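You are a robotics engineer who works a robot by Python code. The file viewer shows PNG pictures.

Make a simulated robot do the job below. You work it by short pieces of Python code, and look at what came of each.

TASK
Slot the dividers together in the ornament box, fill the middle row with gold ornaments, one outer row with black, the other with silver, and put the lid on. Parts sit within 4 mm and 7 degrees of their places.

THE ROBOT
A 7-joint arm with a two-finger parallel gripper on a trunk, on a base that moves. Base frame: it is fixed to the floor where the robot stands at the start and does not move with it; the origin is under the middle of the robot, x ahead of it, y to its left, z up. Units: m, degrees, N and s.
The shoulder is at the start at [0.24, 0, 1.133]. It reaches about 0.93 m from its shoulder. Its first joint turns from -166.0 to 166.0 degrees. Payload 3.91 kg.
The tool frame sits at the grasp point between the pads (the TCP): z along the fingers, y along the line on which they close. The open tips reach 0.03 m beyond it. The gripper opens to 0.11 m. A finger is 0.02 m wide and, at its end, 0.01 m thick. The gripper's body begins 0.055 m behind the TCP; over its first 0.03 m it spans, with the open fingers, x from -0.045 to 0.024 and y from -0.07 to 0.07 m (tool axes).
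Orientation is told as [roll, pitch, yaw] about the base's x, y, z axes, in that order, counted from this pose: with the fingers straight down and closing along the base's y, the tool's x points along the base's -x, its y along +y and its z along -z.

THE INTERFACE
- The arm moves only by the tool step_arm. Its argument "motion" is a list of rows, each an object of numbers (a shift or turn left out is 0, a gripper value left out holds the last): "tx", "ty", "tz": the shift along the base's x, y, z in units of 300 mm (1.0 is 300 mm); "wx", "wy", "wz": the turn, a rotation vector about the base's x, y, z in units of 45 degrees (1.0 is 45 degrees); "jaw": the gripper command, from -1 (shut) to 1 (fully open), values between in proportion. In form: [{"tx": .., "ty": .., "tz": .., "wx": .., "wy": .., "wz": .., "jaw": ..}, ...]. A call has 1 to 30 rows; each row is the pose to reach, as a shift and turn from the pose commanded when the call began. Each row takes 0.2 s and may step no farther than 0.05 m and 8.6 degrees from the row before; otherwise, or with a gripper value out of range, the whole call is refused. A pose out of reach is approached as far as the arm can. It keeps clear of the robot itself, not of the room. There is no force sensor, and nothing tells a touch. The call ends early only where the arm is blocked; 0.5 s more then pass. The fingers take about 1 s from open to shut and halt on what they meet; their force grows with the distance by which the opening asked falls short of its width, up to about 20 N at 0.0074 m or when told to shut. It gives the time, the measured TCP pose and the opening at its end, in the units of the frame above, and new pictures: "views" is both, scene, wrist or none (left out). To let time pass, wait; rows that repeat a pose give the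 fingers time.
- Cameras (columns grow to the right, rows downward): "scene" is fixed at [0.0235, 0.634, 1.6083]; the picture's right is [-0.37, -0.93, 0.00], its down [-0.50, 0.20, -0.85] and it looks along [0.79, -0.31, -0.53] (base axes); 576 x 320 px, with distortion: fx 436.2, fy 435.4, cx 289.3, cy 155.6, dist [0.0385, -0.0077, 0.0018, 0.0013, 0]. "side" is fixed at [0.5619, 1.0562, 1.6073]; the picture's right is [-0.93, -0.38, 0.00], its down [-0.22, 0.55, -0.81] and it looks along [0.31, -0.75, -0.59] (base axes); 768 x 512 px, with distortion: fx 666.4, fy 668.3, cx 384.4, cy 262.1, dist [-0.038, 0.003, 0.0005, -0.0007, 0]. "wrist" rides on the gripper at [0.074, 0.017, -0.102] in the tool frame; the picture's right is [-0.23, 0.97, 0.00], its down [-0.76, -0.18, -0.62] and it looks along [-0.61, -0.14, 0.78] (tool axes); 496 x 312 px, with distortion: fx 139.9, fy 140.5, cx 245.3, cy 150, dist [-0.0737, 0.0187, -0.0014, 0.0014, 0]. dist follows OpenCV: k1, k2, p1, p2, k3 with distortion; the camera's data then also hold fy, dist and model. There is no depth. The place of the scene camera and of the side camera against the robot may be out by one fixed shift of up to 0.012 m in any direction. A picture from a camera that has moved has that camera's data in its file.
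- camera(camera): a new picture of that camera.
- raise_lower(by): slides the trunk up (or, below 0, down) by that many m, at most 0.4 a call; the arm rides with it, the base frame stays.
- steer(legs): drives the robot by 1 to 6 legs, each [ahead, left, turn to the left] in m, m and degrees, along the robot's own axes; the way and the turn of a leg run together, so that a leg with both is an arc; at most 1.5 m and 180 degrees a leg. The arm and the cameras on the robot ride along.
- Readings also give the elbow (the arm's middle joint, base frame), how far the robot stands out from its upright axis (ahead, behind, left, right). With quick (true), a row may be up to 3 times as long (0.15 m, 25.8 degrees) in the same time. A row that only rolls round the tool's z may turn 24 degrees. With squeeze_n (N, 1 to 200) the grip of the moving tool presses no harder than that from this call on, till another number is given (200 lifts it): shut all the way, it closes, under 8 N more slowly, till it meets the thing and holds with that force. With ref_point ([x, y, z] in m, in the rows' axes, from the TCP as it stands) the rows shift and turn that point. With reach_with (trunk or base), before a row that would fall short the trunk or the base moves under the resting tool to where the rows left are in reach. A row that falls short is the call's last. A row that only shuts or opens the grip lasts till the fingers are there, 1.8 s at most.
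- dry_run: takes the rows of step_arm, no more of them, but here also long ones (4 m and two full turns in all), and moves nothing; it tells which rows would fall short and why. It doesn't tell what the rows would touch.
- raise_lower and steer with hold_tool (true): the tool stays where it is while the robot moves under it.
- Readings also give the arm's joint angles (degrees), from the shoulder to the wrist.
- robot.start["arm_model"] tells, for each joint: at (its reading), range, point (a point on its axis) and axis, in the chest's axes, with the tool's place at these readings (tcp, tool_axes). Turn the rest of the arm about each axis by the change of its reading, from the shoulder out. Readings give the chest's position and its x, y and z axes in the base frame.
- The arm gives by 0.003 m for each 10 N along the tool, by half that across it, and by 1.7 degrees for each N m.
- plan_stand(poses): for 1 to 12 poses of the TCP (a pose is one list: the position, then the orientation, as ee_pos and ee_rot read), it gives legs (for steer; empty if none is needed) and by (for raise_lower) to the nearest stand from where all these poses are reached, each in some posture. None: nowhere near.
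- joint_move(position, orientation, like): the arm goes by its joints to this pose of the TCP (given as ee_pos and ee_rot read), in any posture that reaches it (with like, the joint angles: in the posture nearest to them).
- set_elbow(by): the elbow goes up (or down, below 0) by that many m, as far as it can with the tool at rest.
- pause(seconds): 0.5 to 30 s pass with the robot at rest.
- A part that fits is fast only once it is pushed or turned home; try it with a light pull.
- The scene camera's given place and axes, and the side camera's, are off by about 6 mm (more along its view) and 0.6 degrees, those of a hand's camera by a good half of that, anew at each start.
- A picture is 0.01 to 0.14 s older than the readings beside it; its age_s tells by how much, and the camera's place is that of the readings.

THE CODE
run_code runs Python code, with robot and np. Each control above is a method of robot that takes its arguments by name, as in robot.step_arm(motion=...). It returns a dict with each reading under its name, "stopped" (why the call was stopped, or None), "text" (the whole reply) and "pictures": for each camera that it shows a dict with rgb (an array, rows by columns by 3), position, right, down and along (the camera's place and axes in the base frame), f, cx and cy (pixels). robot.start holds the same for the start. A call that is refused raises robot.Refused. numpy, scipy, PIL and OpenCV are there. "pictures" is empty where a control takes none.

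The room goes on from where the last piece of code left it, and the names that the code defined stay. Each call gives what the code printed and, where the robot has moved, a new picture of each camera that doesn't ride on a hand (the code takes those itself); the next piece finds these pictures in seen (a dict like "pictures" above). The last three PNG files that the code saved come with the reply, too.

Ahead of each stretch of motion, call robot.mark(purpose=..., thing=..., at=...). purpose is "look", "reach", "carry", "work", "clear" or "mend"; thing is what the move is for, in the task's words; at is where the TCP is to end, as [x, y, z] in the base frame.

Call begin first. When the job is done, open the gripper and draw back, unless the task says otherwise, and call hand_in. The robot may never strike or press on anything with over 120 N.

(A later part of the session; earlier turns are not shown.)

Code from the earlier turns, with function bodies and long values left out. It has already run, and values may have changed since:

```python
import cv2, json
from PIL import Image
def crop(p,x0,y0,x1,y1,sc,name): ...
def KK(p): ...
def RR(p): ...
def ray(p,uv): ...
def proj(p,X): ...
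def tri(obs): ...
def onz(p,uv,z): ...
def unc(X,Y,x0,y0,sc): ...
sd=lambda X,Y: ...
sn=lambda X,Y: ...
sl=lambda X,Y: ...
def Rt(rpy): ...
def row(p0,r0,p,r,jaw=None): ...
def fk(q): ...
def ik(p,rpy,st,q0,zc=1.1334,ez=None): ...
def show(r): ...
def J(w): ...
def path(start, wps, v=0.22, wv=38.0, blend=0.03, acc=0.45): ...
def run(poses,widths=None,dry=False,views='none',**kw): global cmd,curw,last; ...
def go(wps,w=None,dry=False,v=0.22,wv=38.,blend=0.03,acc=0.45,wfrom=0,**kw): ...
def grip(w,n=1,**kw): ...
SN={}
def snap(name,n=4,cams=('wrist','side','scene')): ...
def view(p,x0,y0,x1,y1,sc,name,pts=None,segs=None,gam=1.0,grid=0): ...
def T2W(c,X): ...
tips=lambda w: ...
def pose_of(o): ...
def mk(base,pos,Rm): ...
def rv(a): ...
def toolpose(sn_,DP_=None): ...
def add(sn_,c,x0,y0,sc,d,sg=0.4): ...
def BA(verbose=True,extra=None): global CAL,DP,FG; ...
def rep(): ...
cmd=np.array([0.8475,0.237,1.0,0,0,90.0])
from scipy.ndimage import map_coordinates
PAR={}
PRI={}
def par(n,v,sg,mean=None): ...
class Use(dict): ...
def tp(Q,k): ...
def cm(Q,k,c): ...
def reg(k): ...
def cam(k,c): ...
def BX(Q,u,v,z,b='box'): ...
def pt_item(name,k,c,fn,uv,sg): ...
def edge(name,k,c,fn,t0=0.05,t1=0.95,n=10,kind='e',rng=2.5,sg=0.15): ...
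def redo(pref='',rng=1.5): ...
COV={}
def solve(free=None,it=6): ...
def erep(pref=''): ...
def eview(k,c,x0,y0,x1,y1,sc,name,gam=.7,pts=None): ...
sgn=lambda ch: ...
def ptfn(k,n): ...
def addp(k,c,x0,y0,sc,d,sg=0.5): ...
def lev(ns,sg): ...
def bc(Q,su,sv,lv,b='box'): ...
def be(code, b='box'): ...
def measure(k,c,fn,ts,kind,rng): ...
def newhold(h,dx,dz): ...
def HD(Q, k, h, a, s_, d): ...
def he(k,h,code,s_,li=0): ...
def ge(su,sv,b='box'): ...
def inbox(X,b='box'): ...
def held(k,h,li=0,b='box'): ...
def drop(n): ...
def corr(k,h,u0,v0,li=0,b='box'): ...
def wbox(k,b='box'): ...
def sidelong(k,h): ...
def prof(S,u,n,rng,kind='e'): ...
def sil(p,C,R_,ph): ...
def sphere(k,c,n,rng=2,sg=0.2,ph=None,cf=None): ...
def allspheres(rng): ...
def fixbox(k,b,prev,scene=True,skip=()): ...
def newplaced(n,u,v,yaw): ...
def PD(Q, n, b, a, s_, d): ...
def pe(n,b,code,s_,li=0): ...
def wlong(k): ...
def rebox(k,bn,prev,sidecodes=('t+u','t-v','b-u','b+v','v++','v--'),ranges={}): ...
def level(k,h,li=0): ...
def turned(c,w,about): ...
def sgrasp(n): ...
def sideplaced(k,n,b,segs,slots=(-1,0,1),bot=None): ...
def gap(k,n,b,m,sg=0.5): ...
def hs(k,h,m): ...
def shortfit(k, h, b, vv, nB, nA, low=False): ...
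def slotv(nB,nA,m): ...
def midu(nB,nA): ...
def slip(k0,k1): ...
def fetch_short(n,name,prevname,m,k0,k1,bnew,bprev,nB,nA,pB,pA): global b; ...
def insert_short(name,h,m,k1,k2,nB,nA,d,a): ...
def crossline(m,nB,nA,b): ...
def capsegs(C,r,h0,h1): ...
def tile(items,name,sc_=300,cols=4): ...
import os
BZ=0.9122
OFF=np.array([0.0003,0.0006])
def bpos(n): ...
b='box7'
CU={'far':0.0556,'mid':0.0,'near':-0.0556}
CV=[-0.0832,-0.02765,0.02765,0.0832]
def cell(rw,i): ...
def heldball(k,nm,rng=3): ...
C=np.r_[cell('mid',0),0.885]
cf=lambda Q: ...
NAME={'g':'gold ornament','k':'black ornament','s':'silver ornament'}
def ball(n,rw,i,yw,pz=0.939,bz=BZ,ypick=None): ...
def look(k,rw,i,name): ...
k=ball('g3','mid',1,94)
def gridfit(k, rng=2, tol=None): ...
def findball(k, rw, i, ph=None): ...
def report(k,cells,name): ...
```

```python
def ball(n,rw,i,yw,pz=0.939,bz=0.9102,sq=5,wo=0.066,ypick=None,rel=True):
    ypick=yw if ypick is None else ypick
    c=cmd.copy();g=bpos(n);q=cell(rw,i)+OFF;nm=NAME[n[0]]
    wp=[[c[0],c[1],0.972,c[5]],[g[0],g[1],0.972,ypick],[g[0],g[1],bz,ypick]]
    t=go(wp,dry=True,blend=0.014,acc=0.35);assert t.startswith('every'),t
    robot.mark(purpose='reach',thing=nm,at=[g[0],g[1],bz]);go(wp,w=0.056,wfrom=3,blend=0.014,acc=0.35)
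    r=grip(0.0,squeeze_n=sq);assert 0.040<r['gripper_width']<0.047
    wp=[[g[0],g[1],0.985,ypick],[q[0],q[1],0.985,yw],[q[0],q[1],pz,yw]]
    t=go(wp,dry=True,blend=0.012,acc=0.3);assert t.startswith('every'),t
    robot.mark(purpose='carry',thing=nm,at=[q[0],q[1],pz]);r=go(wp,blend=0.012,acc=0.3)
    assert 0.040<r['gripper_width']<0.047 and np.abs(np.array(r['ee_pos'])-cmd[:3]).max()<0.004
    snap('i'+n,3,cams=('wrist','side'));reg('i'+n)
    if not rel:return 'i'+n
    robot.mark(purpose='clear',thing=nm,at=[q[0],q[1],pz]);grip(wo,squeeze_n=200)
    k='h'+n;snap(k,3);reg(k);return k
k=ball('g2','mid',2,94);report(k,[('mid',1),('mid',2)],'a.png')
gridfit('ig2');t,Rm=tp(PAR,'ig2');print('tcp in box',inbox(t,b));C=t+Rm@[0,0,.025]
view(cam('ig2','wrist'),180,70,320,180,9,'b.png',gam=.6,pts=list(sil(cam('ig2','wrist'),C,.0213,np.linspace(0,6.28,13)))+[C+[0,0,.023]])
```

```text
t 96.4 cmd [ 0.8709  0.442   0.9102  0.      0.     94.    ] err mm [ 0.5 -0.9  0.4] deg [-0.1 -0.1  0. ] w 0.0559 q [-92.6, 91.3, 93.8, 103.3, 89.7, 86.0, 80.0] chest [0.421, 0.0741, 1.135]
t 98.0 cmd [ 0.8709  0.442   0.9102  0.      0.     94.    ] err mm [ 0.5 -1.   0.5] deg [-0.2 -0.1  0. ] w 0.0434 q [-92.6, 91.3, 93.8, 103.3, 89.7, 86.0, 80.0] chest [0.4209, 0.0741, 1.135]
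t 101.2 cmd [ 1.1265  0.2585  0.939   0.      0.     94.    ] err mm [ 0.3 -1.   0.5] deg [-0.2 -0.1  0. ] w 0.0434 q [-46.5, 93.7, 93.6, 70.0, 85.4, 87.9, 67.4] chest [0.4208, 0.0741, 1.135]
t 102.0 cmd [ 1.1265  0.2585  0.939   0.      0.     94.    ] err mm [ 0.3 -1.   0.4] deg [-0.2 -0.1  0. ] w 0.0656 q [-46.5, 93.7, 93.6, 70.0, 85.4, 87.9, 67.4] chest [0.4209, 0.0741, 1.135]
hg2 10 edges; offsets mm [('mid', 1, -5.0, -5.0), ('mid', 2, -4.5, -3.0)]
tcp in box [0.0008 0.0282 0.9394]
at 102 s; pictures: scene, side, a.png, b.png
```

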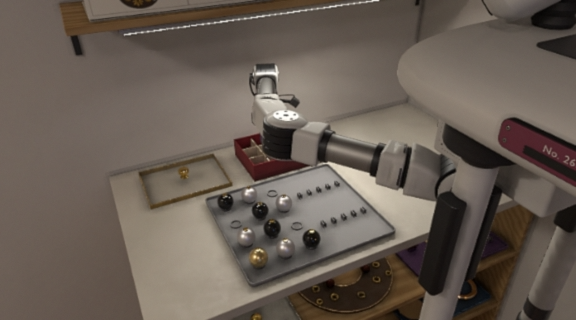

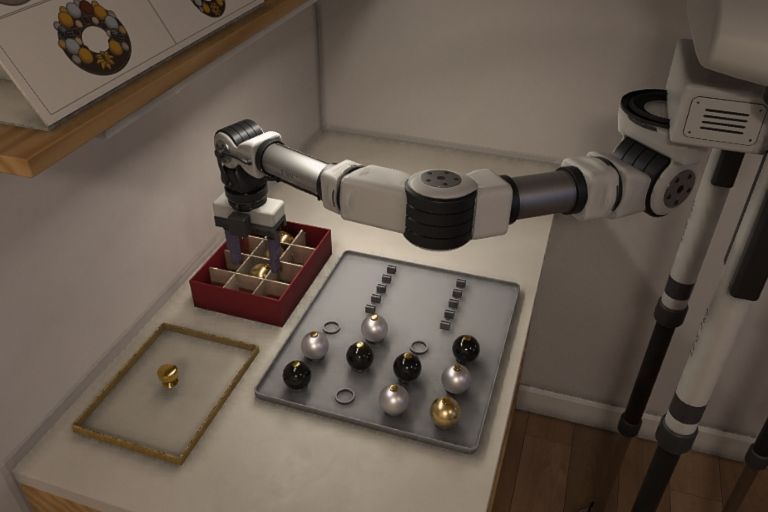

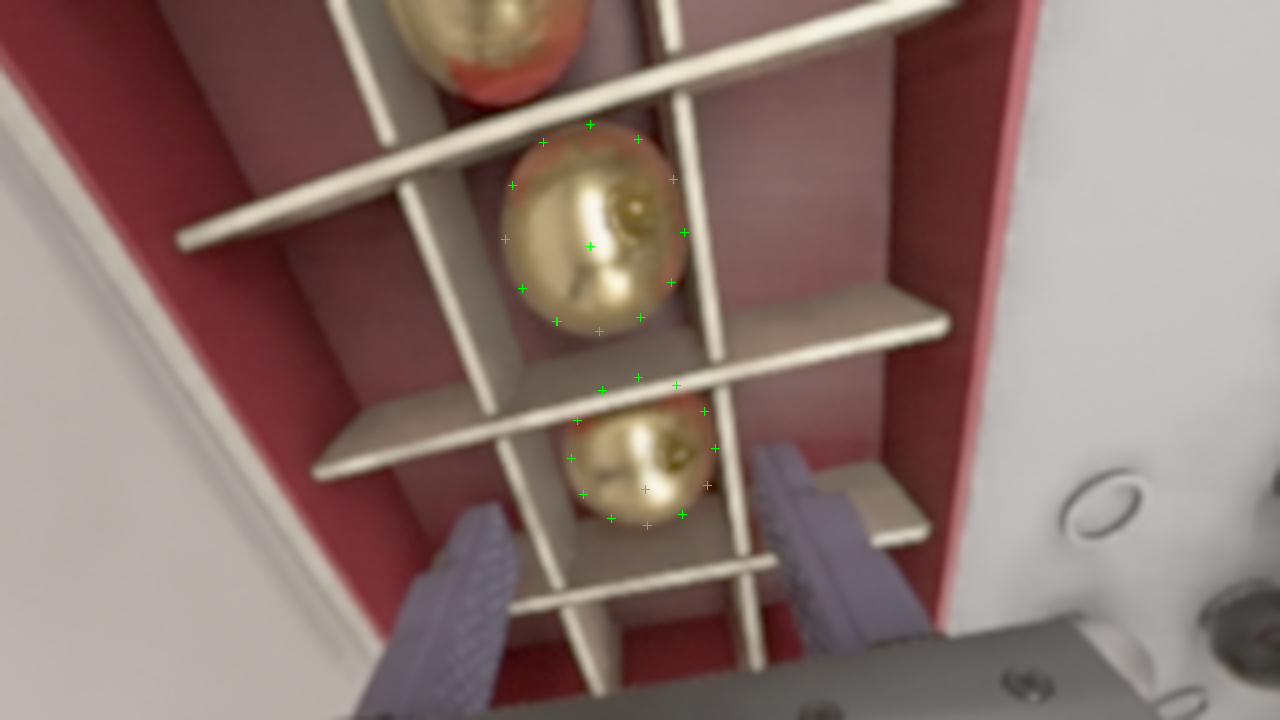

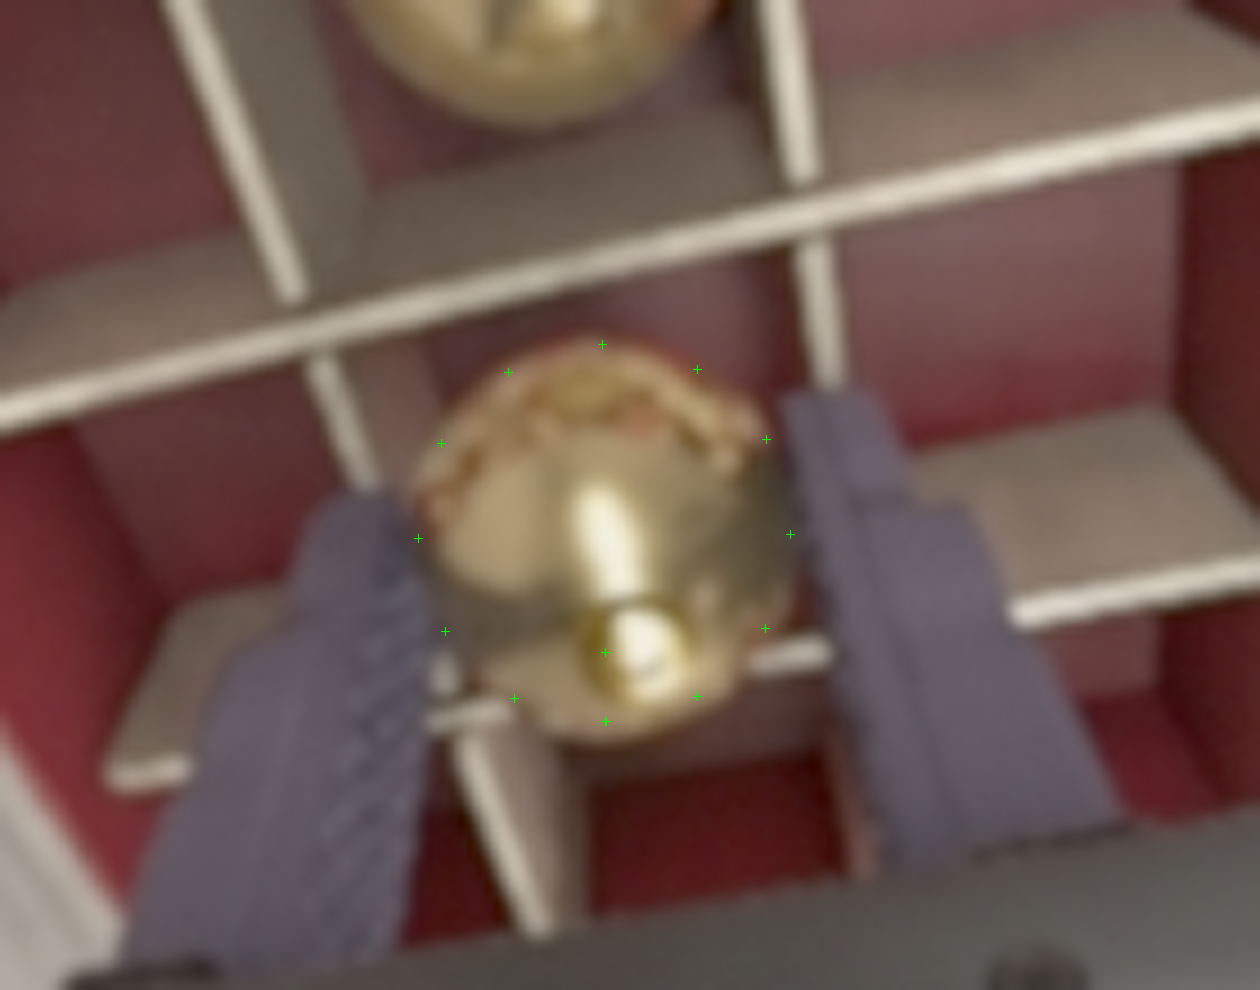

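```python
def pick(n,ypick,bz=0.9112,sq=5,wfrom=3):
    c=cmd.copy();g=bpos(n);nm=NAME[n[0]]
    wp=[[c[0],c[1],0.975,*c[3:]],[g[0],g[1],0.972,ypick],[g[0],g[1],bz,ypick]]
    t=go(wp,dry=True,blend=0.014,acc=0.35);assert t.startswith('every'),t
    robot.mark(purpose='reach',thing=nm,at=[g[0],g[1],bz]);go(wp,w=0.056,wfrom=wfrom,blend=0.014,acc=0.35)
    snap('j'+n,3,cams=('wrist','side'));reg('j'+n)
    r=grip(0.0,squeeze_n=sq);assert 0.040<r['gripper_width']<0.047
    snap('l'+n,3,cams=('wrist','side'));reg('l'+n)
def inhand(keys,name,z=0.026):
    ims=[]
    for k in keys:
        t,Rm=tp(PAR,k);C=t+Rm@[0,0,z];p=cam(k,'wrist')
        view(p,212,98,282,163,9,'t.png',gam=.7,pts=list(sil(p,C,.0215,np.linspace(0,6.28,13)))+[C+Rm@[0,0,-.0225]]);ims.append(np.array(Image.open('t.png')))
    os.remove('t.png');Image.fromarray(np.hstack(ims)).save(name)
pick('g4',94);inhand(['jg4','lg4'],'a.png');inhand(['g0','g1'],'b.png')
```

```text
t 106.3 cmd [ 0.7196  0.4303  0.9112  0.      0.     94.    ] err mm [-0.8 -2.2  0.8] deg [-0.2 -0.1  0. ] w 0.0557 q [-116.3, 103.6, 100.4, 124.3, 84.4, 73.7, 84.7] chest [0.4208, 0.0741, 1.1347]
t 107.7 cmd [ 0.7196  0.4303  0.9112  0.      0.     94.    ] err mm [-0.8 -2.2  0.7] deg [-0.2 -0.1  0. ] w 0.0442 q [-116.3, 103.6, 100.4, 124.3, 84.4, 73.7, 84.7] chest [0.4209, 0.0741, 1.1347]
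at 108 s; pictures: scene, side, a.png, b.png
```

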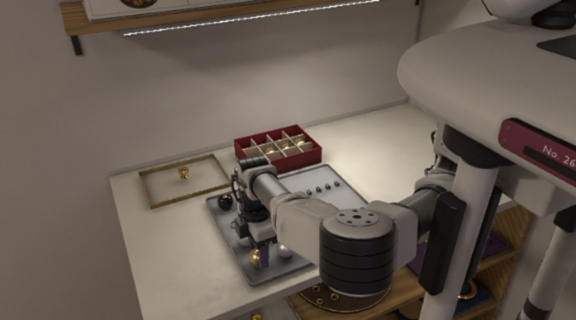

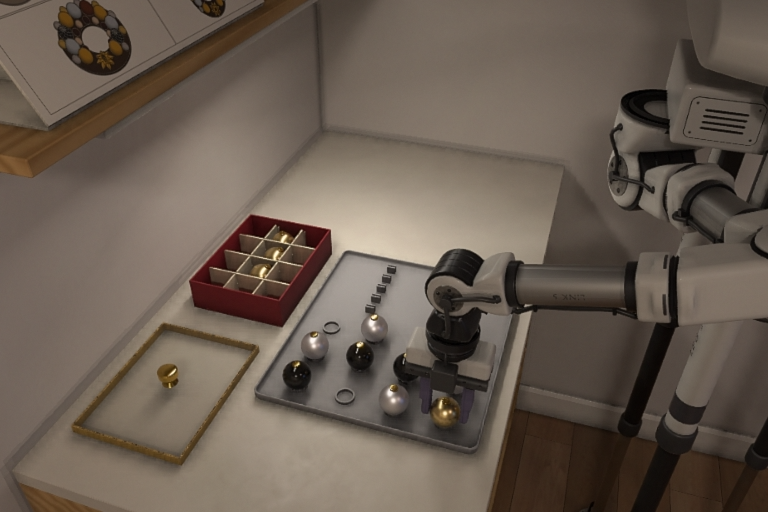

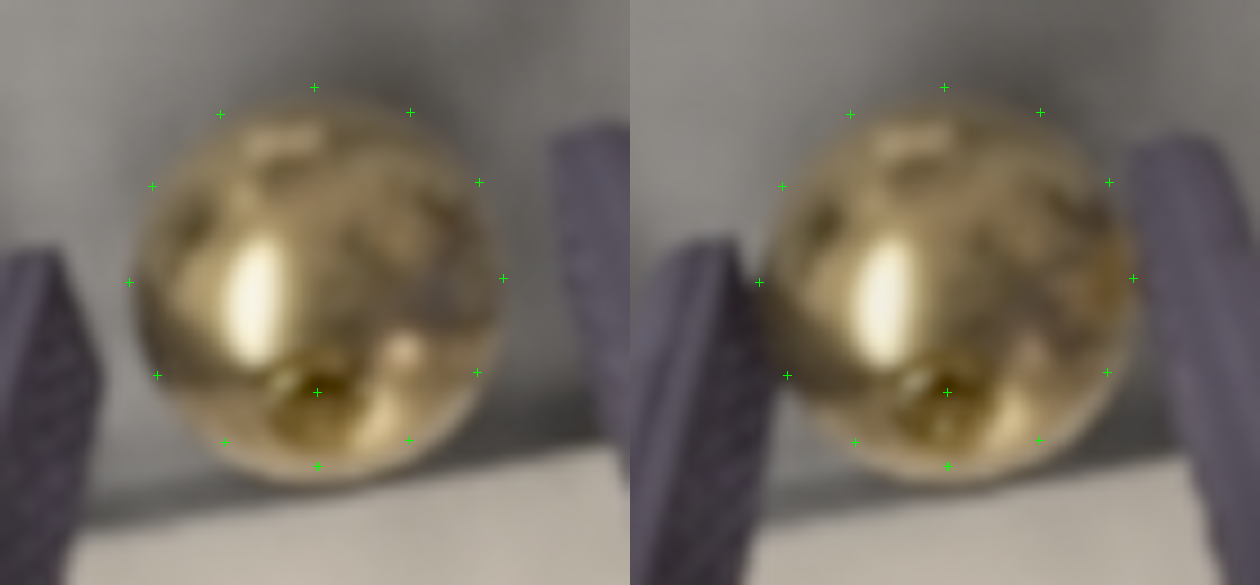

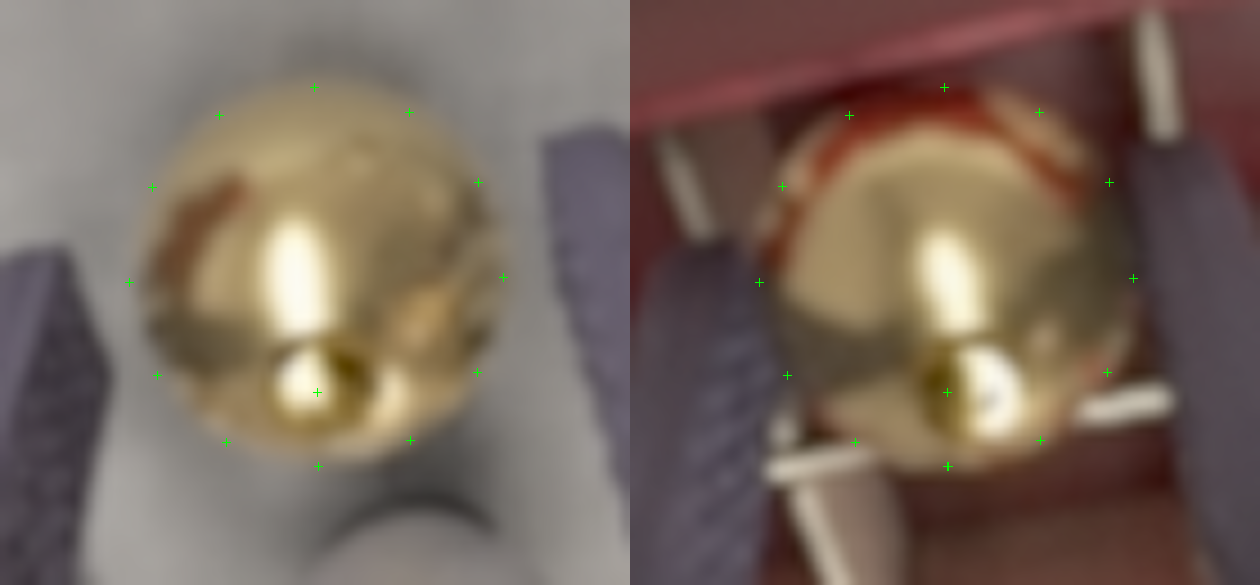

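```python
def carry(n,rw,i,yw,z,tilt=0):
    c=cmd.copy();q=cell(rw,i)+OFF;nm=NAME[n[0]]
    wp=[[c[0],c[1],0.985,c[5]],[q[0],q[1],0.985,yw],[q[0],q[1],z,yw]]
    t=go(wp,dry=True,blend=0.012,acc=0.3);assert t.startswith('every'),t
    robot.mark(purpose='carry',thing=nm,at=[q[0],q[1],z]);r=go(wp,blend=0.012,acc=0.3)
    assert 0.040<r['gripper_width']<0.047 and np.abs(np.array(r['ee_pos'])-cmd[:3]).max()<0.004
    snap('i'+n,3,cams=('wrist','side'));reg('i'+n)
carry('g4','mid',3,94,0.95);inhand(['lg4','ig4'],'a.png');report('ig4',[('mid',1),('mid',2)],'b.png');print(inbox(tp(PAR,'ig4')[0],b))
```

```text
t 111.7 cmd [ 1.1226  0.3139  0.95    0.      0.     94.    ] err mm [-0.7 -0.7  2.1] deg [-0.1 -0.1  0. ] w 0.0437 q [-48.4, 100.0, 102.4, 65.7, 75.8, 82.7, 75.2] chest [0.4217, 0.0729, 1.1359]
ig4 7 edges; offsets mm [('mid', 1, -6.5, 6.0), ('mid', 2, -5.0, -4.5)]
[0.0005 0.0825 0.9493]
at 112 s; pictures: scene, side, a.png, b.png
```

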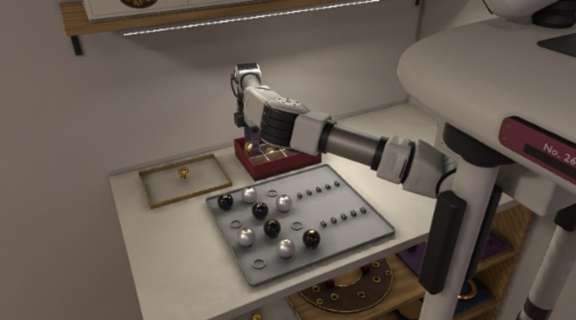

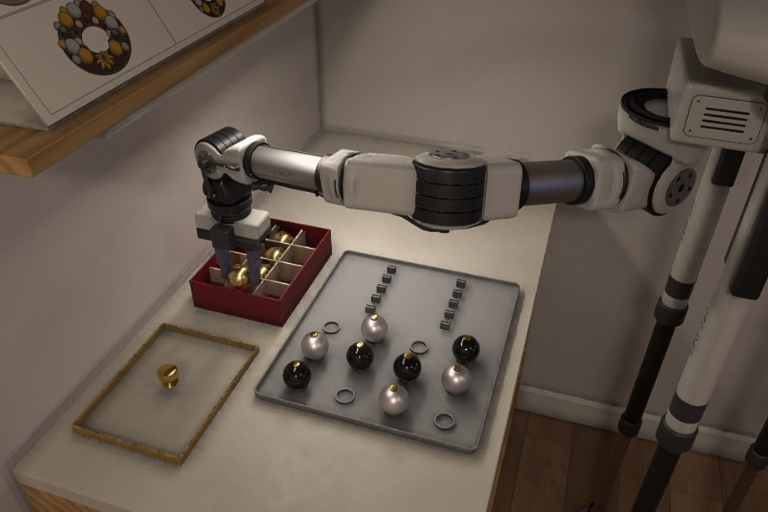

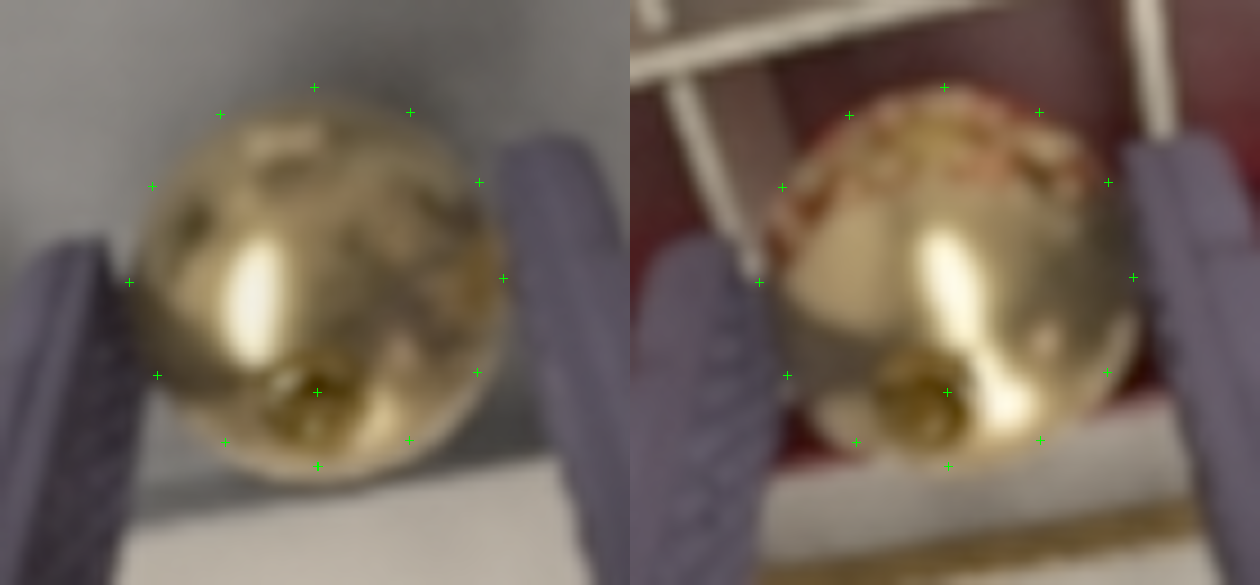

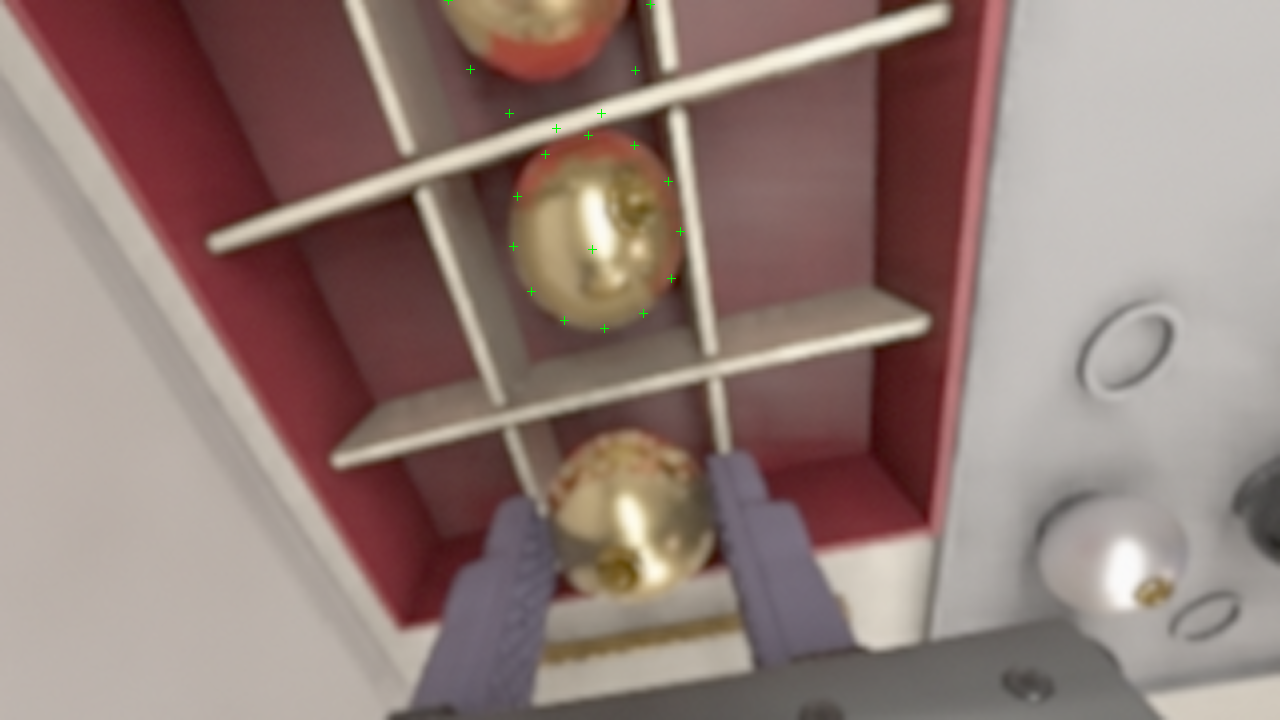

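```python
def setdown(n,lean,pz=0.939,off=(0,0)):
    # lean: degrees by which the cap leans toward the tool's +y
    c=cmd.copy();Rm=Rt(c[3:]);c[:2]+=off;c[2]=pz+0.0295*abs(np.sin(np.radians(lean)))
    c=turned(c,-np.radians(lean)*np.cross([0,0,1],Rm[:,1]),c[:3]+Rm@[0,0,.026]);nm=NAME[n[0]]
    robot.mark(purpose='carry',thing=nm,at=list(c[:3]));go([c],v=0.05,wv=20,acc=0.15)
    snap('m'+n,2,cams=('wrist',));reg('m'+n)
    robot.mark(purpose='clear',thing=nm,at=list(c[:3]));grip(0.054)
    k='h'+n;snap(k,3);reg(k);return k
k=setdown('g4',-6.8);report(k,[('mid',2),('mid',3)],'a.png')
```

```text
t 112.8 cmd [ 1.1196  0.3137  0.9423 -6.8     0.     94.    ] err mm [-0.9 -1.4  2.5] deg [-0.1  0.3  0. ] w 0.0437 q [-53.2, 100.0, 101.8, 73.9, 79.0, 75.1, 71.6] chest [0.4217, 0.0729, 1.1359]
t 113.8 cmd [ 1.1196  0.3137  0.9423 -6.8     0.     94.    ] err mm [-0.9 -1.5  2.5] deg [-0.1  0.3  0. ] w 0.0539 q [-53.2, 100.0, 101.7, 73.9, 79.0, 75.0, 71.6] chest [0.4217, 0.0729, 1.1359]
hg4 7 edges; offsets mm [('mid', 2, -5.5, -5.5), ('mid', 3, -0.5, -0.5)]
at 115 s; pictures: scene, side, a.png
```

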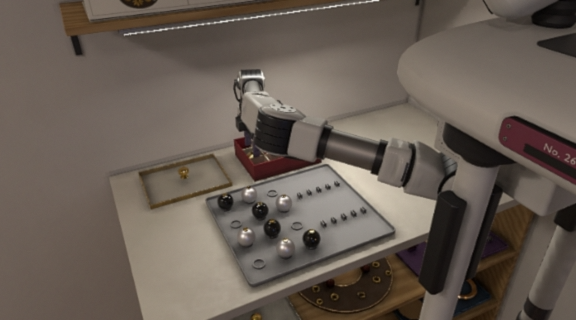

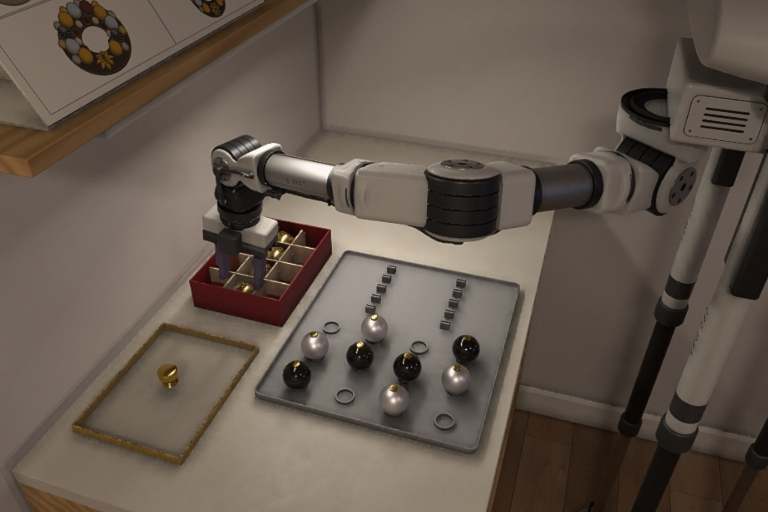

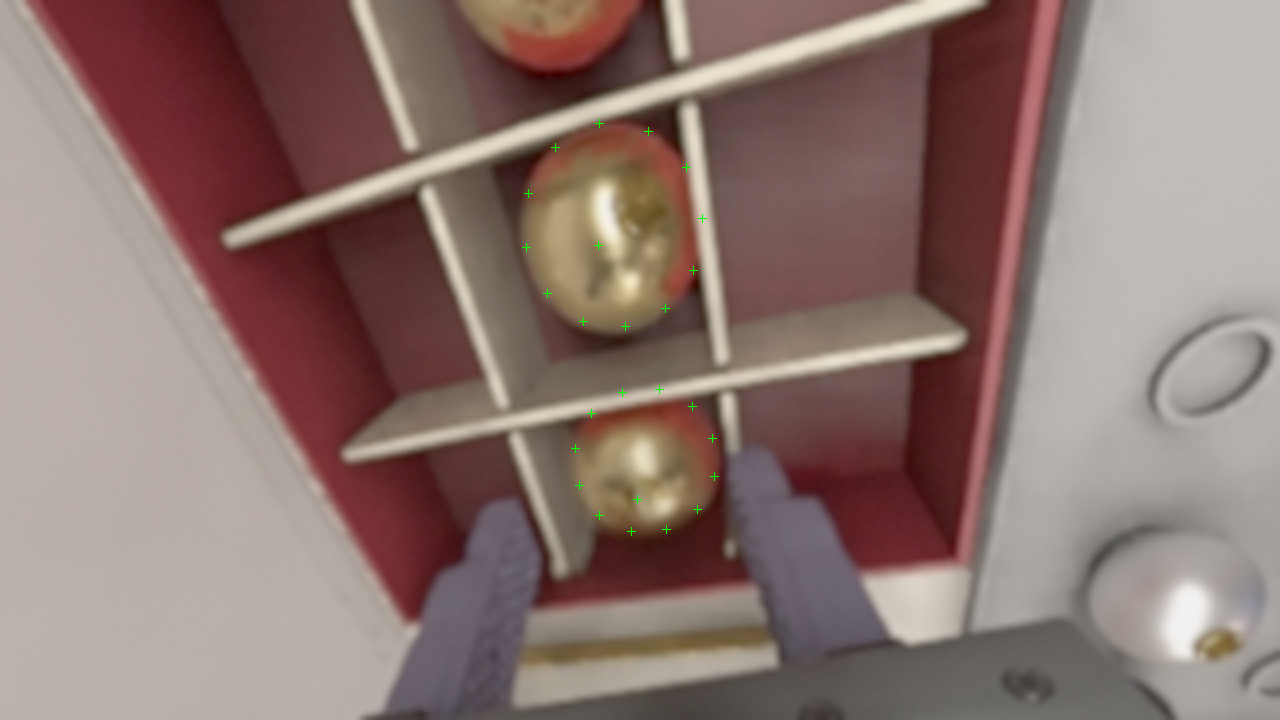

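```python
def bilin(im,U): return np.stack([map_coordinates(im[...,j],[U[:,1],U[:,0]],order=1) for j in range(3)],1)
def capdir(k,C,Rm=np.eye(3),amax=45,step=1.):
    # direction of the cap (yellow on black or silver) as two lean angles about Rm's axes, from the wrist picture
    p=cam(k,'wrist');im=SN[k]['wrist']['f32'];Y=(im[...,0]+im[...,1])/2-im[...,2];Y=np.clip(Y/(im.mean(2)+25),0,.45);best=[]
    ph=np.linspace(0,2*np.pi,20,endpoint=False);ring=lambda r,h:np.c_[r*np.cos(ph),r*np.sin(ph),np.full(20,h)]
    inn=np.r_[ring(.0046,.0218),ring(.003,.023)];out=ring(.0075,.02)
    for ax in np.arange(-amax,amax+.1,step):
        for ay in np.arange(-amax,amax+.1,step):
            Rr=Rm@rv(np.radians([-ay,ax,0]));U=proj(p,C+np.r_[inn,out]@Rr.T);v=map_coordinates(Y,[U[:,1],U[:,0]],order=1);best.append((v[:40].mean()-v[40:].mean(),ax,ay))
    s_,ax,ay=max(best);return ax,ay,s_
def heldlean(k):
    p=cam(k,'wrist');t,Rm=tp(PAR,k);im=cv2.GaussianBlur(SN[k]['wrist']['f32'],(0,0),.6);ph=np.radians(np.r_[-55:56:6,125:236:6]);best=[]
    for dx in np.arange(-3,3.1,.25):
        C=t+Rm@[dx/1e3,-0.0001,.0258];g=np.linalg.norm(bilin(im,proj(p,sil(p,C,.0205,ph)))-bilin(im,proj(p,sil(p,C,.0225,ph))),axis=1);best.append((np.minimum(g,30).mean(),dx))
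    dx=max(best)[1];C=t+Rm@[dx/1e3,-0.0001,.0258];F=Rm@np.diag([-1,1,-1.])
    ax,ay,s_=capdir(k,C,F,14,.5);print('ball dx',dx,'lean toward -x',ax,'toward +y',ay,'score',round(s_,2));return dx/1e3,ax,ay,C+F@rv(np.radians([-ay,ax,0]))@[0,0,.023]
def lowest(c,wo=0.053,clear=0.0012):
    # how far the pose must go up (+) or may go down (-) for the fingertips to clear dividers and walls
    G=np.array([[x,s_*y,0.03] for x in np.linspace(-.01,.01,9) for s_ in(-1,1) for y in np.linspace(.0215,wo/2+.0105,25)]);X=np.array([inbox(v,b) for v in G@Rt(c[3:]).T+c[:3]])
    u,v=np.abs(X[:,0]),np.abs(X[:,1]);P_=PAR['Ld'][3];mg=0.003;top=np.full(len(X),0.8)
    top[(np.abs(u-P_/2)<mg)|(v<mg)|(np.abs(v-P_)<mg)]=0.9075
    top[(u>0.0821-.0017)|(v>0.1097-.0017)]=0.916
    return (top+clear-X[:,2]).max()
def setdown(n,rw,i,lean,dx):
    k='i'+n;gridfit(k);t,Rm=tp(PAR,k);Cb=t+Rm@[dx,0,.026];e=np.r_[cell(rw,i),0]-Cb;print('ball off cell centre mm',(-e[:2]*1000).round(1));assert np.abs(e[:2]).max()<0.004
    c=cmd.copy();c[:2]+=e[:2]*.8
    c=turned(c,-np.radians(lean)*np.cross([0,0,1],Rm[:,1]),c[:3]+Rm@[0,0,.026]);c[2]+=lowest(c);nm=NAME[n[0]]
    robot.mark(purpose='carry',thing=nm,at=list(c[:3]));r=go([c],v=0.05,wv=20,acc=0.15)
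    robot.mark(purpose='clear',thing=nm,at=list(c[:3]));grip(0.053)
    k='h'+n;snap(k,3);reg(k);return k
def state(k,cells,name):
    gridfit(k);p=cam(k,'wrist');pts_=[]
    for rw,i in cells:
        du,dv,C=findball(k,rw,i);F=rv([0,0,PAR[b][2]]);ax,ay,s_=capdir(k,C,F,40,2.)
        print(k,rw,i,'off',du,dv,'lean',ax,ay,round(s_,2));pts_+=list(sil(p,C,.0213,np.linspace(0,6.28,13)))+[C+F@rv(np.radians([-ay,ax,0]))@[0,0,.023]]
    view(p,90,0,410,180,4,name,gam=.6,pts=pts_)
pick('k2',24,wfrom=4);carry('k2','far',0,24,0.957)
dx,ax,ay,X=heldlean('ik2');view(cam('ik2','wrist'),190,85,310,175,9,'a.png',gam=.6,pts=[X]);gridfit('ik2');eview('ik2','wrist',90,0,410,180,4,'b.png')
```

```text
t 118.6 cmd [ 0.8761  0.3734  0.9112  0.      0.     24.    ] err mm [-0.8 -0.9 -1. ] deg [ 0.  -0.1 -0.2] w 0.0558 q [-90.1, 98.8, 98.9, 112.4, 85.1, 78.3, 139.6] chest [0.4217, 0.0729, 1.1359]
t 120.0 cmd [ 0.8761  0.3734  0.9112  0.      0.     24.    ] err mm [-0.2 -0.9  2. ] deg [ 0.  -0.1 -0.2] w 0.043 q [-90.1, 98.9, 98.8, 112.5, 85.0, 78.4, 139.6] chest [0.4217, 0.0729, 1.1359]
t 123.5 cmd [ 1.1896  0.1518  0.957   0.      0.     24.    ] err mm [-0.8 -1.7  1. ] deg [ 0.  -0.1 -0.2] w 0.043 q [-28.3, 97.0, 98.5, 55.0, 79.4, 86.9, 134.9] chest [0.4217, 0.0729, 1.1359]
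ball dx 2.0 lean toward -x -0.5 toward +y 0.0 score 0.23
at 123 s; pictures: scene, side, a.png, b.png
```

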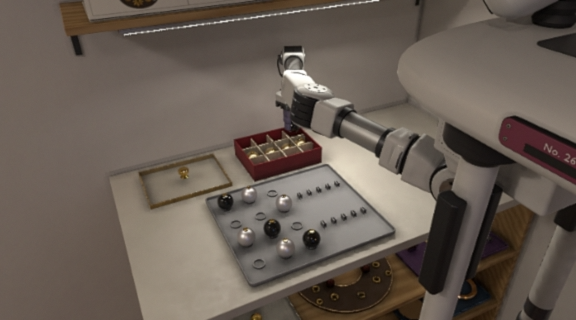

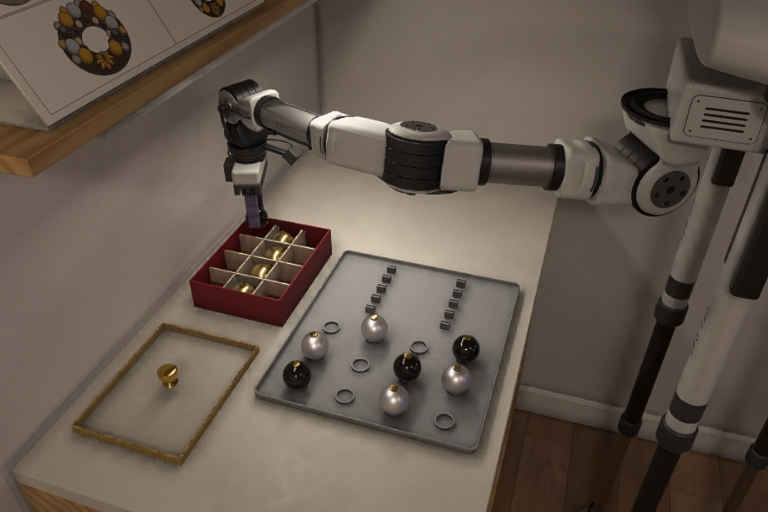

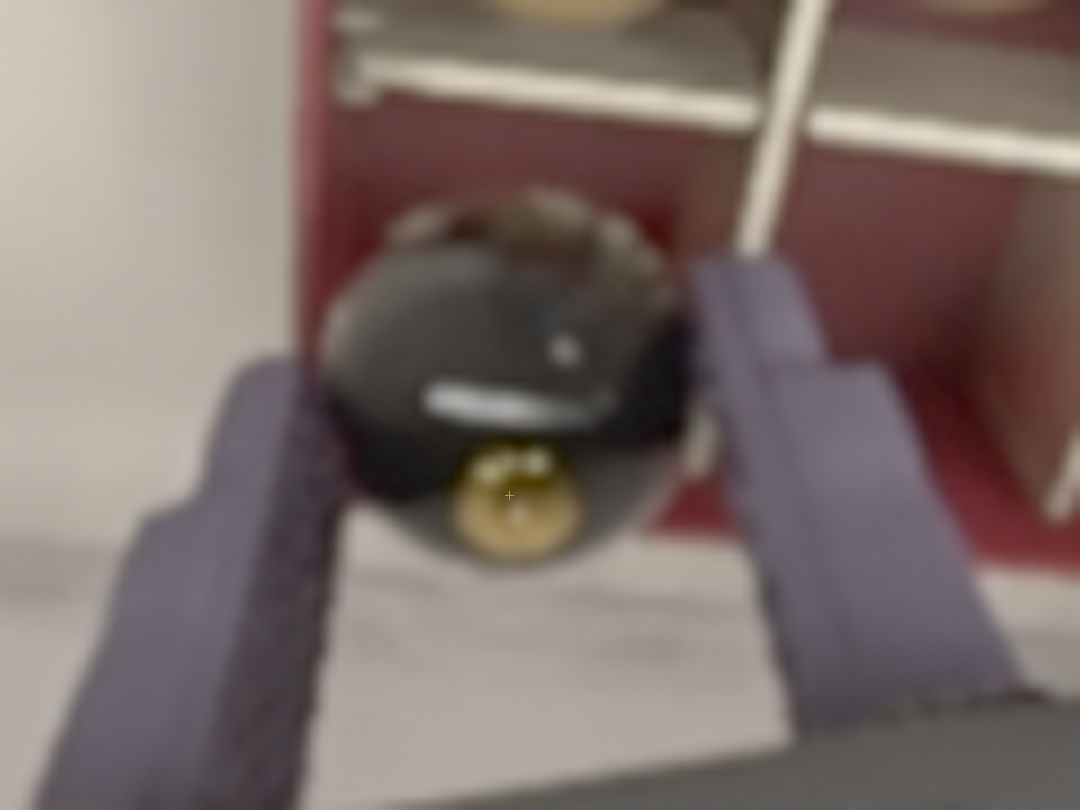

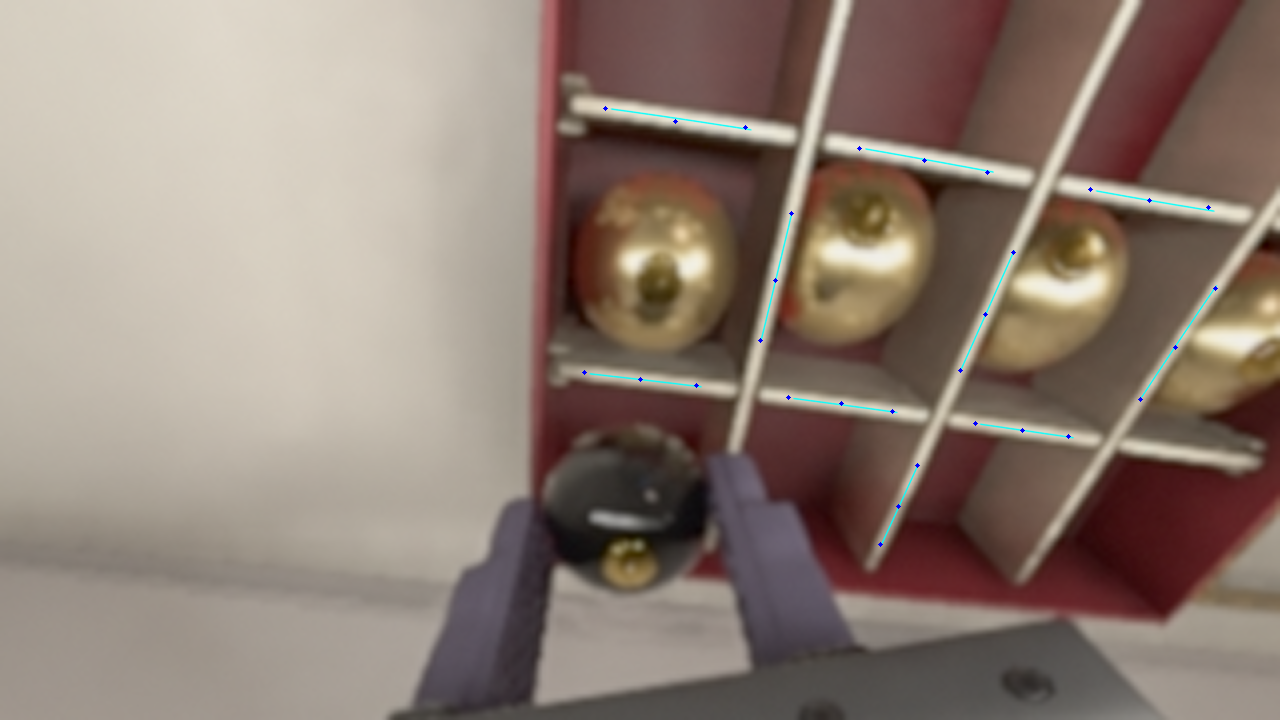

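```python
k=setdown('k2','far',0,0.0,0.001);state(k,[('far',0)],'a.png')
```

```text
ball off cell centre mm [-0.7 -1.7]
t 124.5 cmd [ 1.1901  0.1531  0.9472  0.      0.     24.    ] err mm [-1.7  1.1  2.5] deg [ 0.  -0.1 -0.2] w 0.043 q [-28.6, 96.2, 98.9, 54.9, 79.8, 86.2, 135.3] chest [0.4216, 0.0729, 1.1359]
t 125.2 cmd [ 1.1901  0.1531  0.9472  0.      0.     24.    ] err mm [-1.3  0.6  2.5] deg [ 0.  -0.1 -0.2] w 0.0534 q [-28.4, 96.2, 98.9, 54.7, 79.8, 86.2, 135.3] chest [0.4217, 0.0729, 1.1359]
hk2 far 0 off -2.5 -6.5 lean 6.0 16.0 0.19
at 125 s; pictures: scene, side, a.png
```

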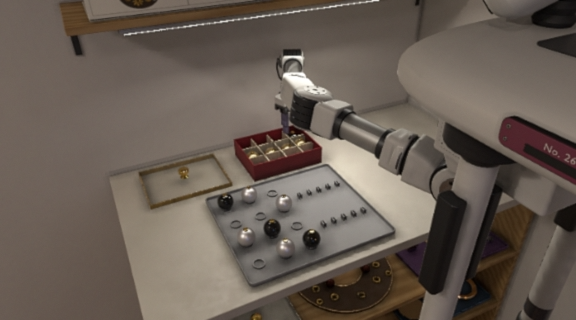

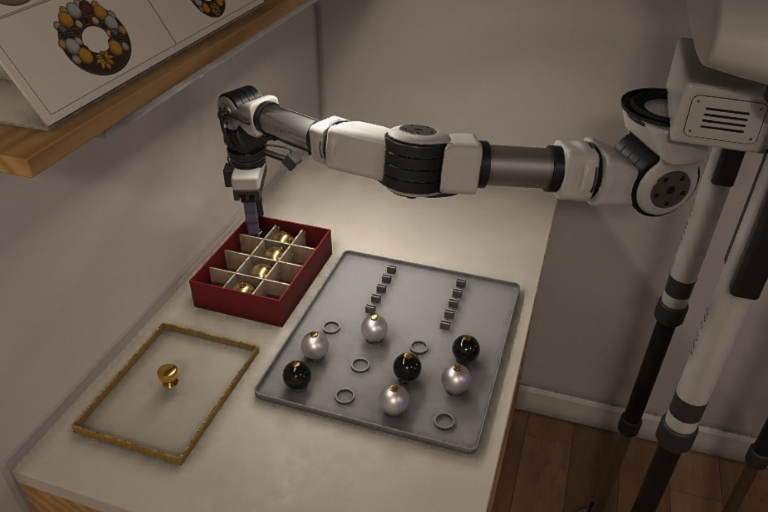

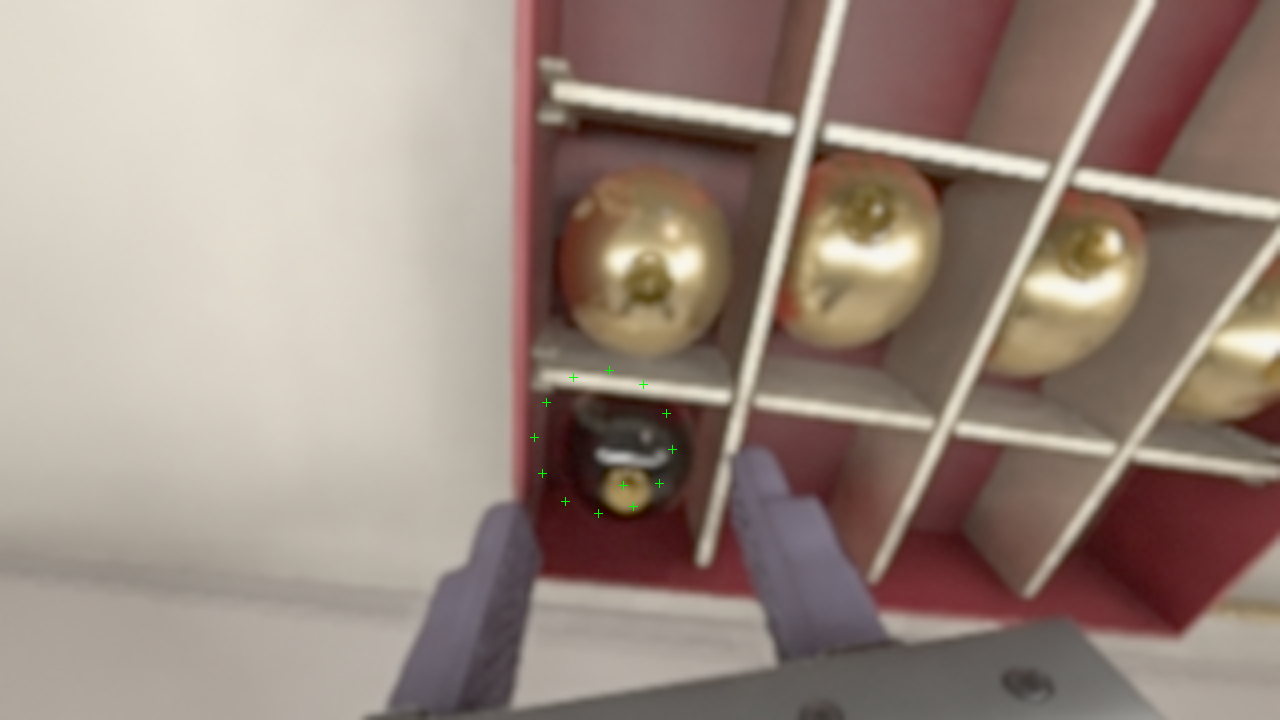

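```python
def capxy(k,rw,i):
    p=cam(k,'wrist');im=SN[k]['wrist']['f32'];Y=(im[...,0]*.3+im[...,1]*.7)-im[...,2];Y=np.clip(Y/(im.mean(2)+25),0,.45);best=[]
    ph=np.linspace(0,2*np.pi,20,endpoint=False);ring=lambda r,h:np.c_[r*np.cos(ph),r*np.sin(ph),np.full(20,h)];G=np.r_[ring(.0046,.0218),ring(.003,.023),ring(.0075,.02)]
    for du in np.arange(-16,16.1,.5):
        for dv in np.arange(-16,16.1,.5):
            U=proj(p,BX(PAR,CU[rw]+du/1e3,CV[i]+dv/1e3,0.885,b)+G);v=map_coordinates(Y,[U[:,1],U[:,0]],order=1);best.append((v[:40].mean()-v[40:].mean(),du,dv))
    s_,du,dv=max(best);return float(du),float(dv),round(float(s_),2)
def state(k,cells,name):
    gridfit(k);p=cam(k,'wrist');pts_=[]
    for rw,i in cells:
        print(k,rw,i,'cap off centre',capxy(k,rw,i));C=np.r_[cell(rw,i),.885];pts_+=list(sil(p,C,.0215,np.linspace(0,6.28,13)))+[C+[0,0,.023]]
    view(p,90,0,410,180,4,name,gam=.5,pts=pts_)
state('hk2',[('far',0)],'a.png')
def one(n,rw,i,yw,name):
    pick(n,yw,wfrom=4);carry(n,rw,i,yw,0.957 if i in(0,3) else 0.951)
    dx,ax,ay,X=heldlean('i'+n);assert abs(ay)<10
    k=setdown(n,rw,i,ay if abs(ay)>1.6 else 0.,dx*.6);state(k,[(rw,i)],name)
one('k4','far',1,24,'b.png');one('k3','far',2,24,'c.png')
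```

```text
hk2 far 0 cap off centre (-0.5, 0.5, 0.19)
t 129.0 cmd [ 0.7293  0.2946  0.9112  0.      0.     24.    ] err mm [-2.9 -1.4  0.9] deg [ 0.1 -0.2 -0.2] w 0.0561 q [-111.5, 101.4, 97.6, 142.9, 89.2, 76.3, 130.2] chest [0.4211, 0.0734, 1.1349]
t 130.3 cmd [ 0.7293  0.2946  0.9112  0.      0.     24.    ] err mm [-2.9 -1.5  0.9] deg [ 0.1 -0.2 -0.2] w 0.0434 q [-111.5, 101.4, 97.6, 143.0, 89.2, 76.3, 130.2] chest [0.4212, 0.0734, 1.1349]
t 134.1 cmd [ 1.1858  0.2072  0.951   0.      0.     24.    ] err mm [-1.3  0.4  0.1] deg [ 0.1 -0.1 -0.2] w 0.0432 q [-32.2, 96.6, 99.2, 53.1, 79.2, 86.5, 140.7] chest [0.4212, 0.0734, 1.1349]
ball dx 0.25 lean toward -x 0.5 toward +y -2.0 score 0.22
ball off cell centre mm [ 0.1 -0.5]
t 135.1 cmd [ 1.1853  0.2084  0.9399 -2.      0.0083 23.9999] err mm [0.5 0.6 0.8] deg [ 0.1 -0.1  0. ] w 0.0432 q [-33.3, 95.5, 98.8, 53.9, 79.0, 84.9, 140.9] chest [0.4211, 0.0734, 1.1349]
t 135.9 cmd [ 1.1853  0.2084  0.9399 -2.      0.0083 23.9999] err mm [0.5 0.6 0.7] deg [ 0.1 -0.1  0. ] w 0.0535 q [-33.3, 95.5, 98.8, 54.0, 79.0, 84.9, 140.9] chest [0.4212, 0.0734, 1.1349]
hk4 far 1 cap off centre (0.5, -0.5, 0.19)
t 139.4 cmd [ 0.8004  0.368   0.9112  0.      0.     24.    ] err mm [-0.  -1.1  0.2] deg [ 0.   0.  -0.1] w 0.0564 q [-102.0, 101.5, 98.9, 124.3, 85.2, 76.2, 140.0] chest [0.4213, 0.0731, 1.1326]
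t 140.7 cmd [ 0.8004  0.368   0.9112  0.      0.     24.    ] err mm [-1.1 -0.5 -0.9] deg [ 0.   0.  -0.1] w 0.0434 q [-102.0, 101.5, 98.9, 124.1, 85.2, 76.2, 140.2] chest [0.4214, 0.0731, 1.1326]
t 144.2 cmd [ 1.1819  0.2624  0.951   0.      0.     24.    ] err mm [ 0.9 -1.9  0.6] deg [ 0.   0.1 -0.1] w 0.0433 q [-34.2, 96.4, 99.6, 48.1, 78.7, 87.2, 147.7] chest [0.4213, 0.0731, 1.1326]
ball dx 1.75 lean toward -x 0.5 toward +y -1.0 score 0.23
ball off cell centre mm [ 0.8 -1.5]
t 145.0 cmd [ 1.1813  0.2635  0.9387  0.      0.     24.    ] err mm [-0.3 -1.8  0.8] deg [ 0.   0.  -0.1] w 0.0433 q [-34.8, 95.6, 100.0, 49.0, 79.2, 86.1, 147.4] chest [0.4214, 0.0731, 1.1326]
t 145.8 cmd [ 1.1813  0.2635  0.9387  0.      0.     24.    ] err mm [-0.3 -1.7  0.8] deg [ 0.   0.  -0.1] w 0.0533 q [-34.8, 95.6, 100.0, 49.0, 79.2, 86.1, 147.4] chest [0.4214, 0.0731, 1.1326]
hk3 far 2 cap off centre (-9.0, 7.5, 0.23)
at 146 s; pictures: scene, side, a.png, b.png, c.png
```

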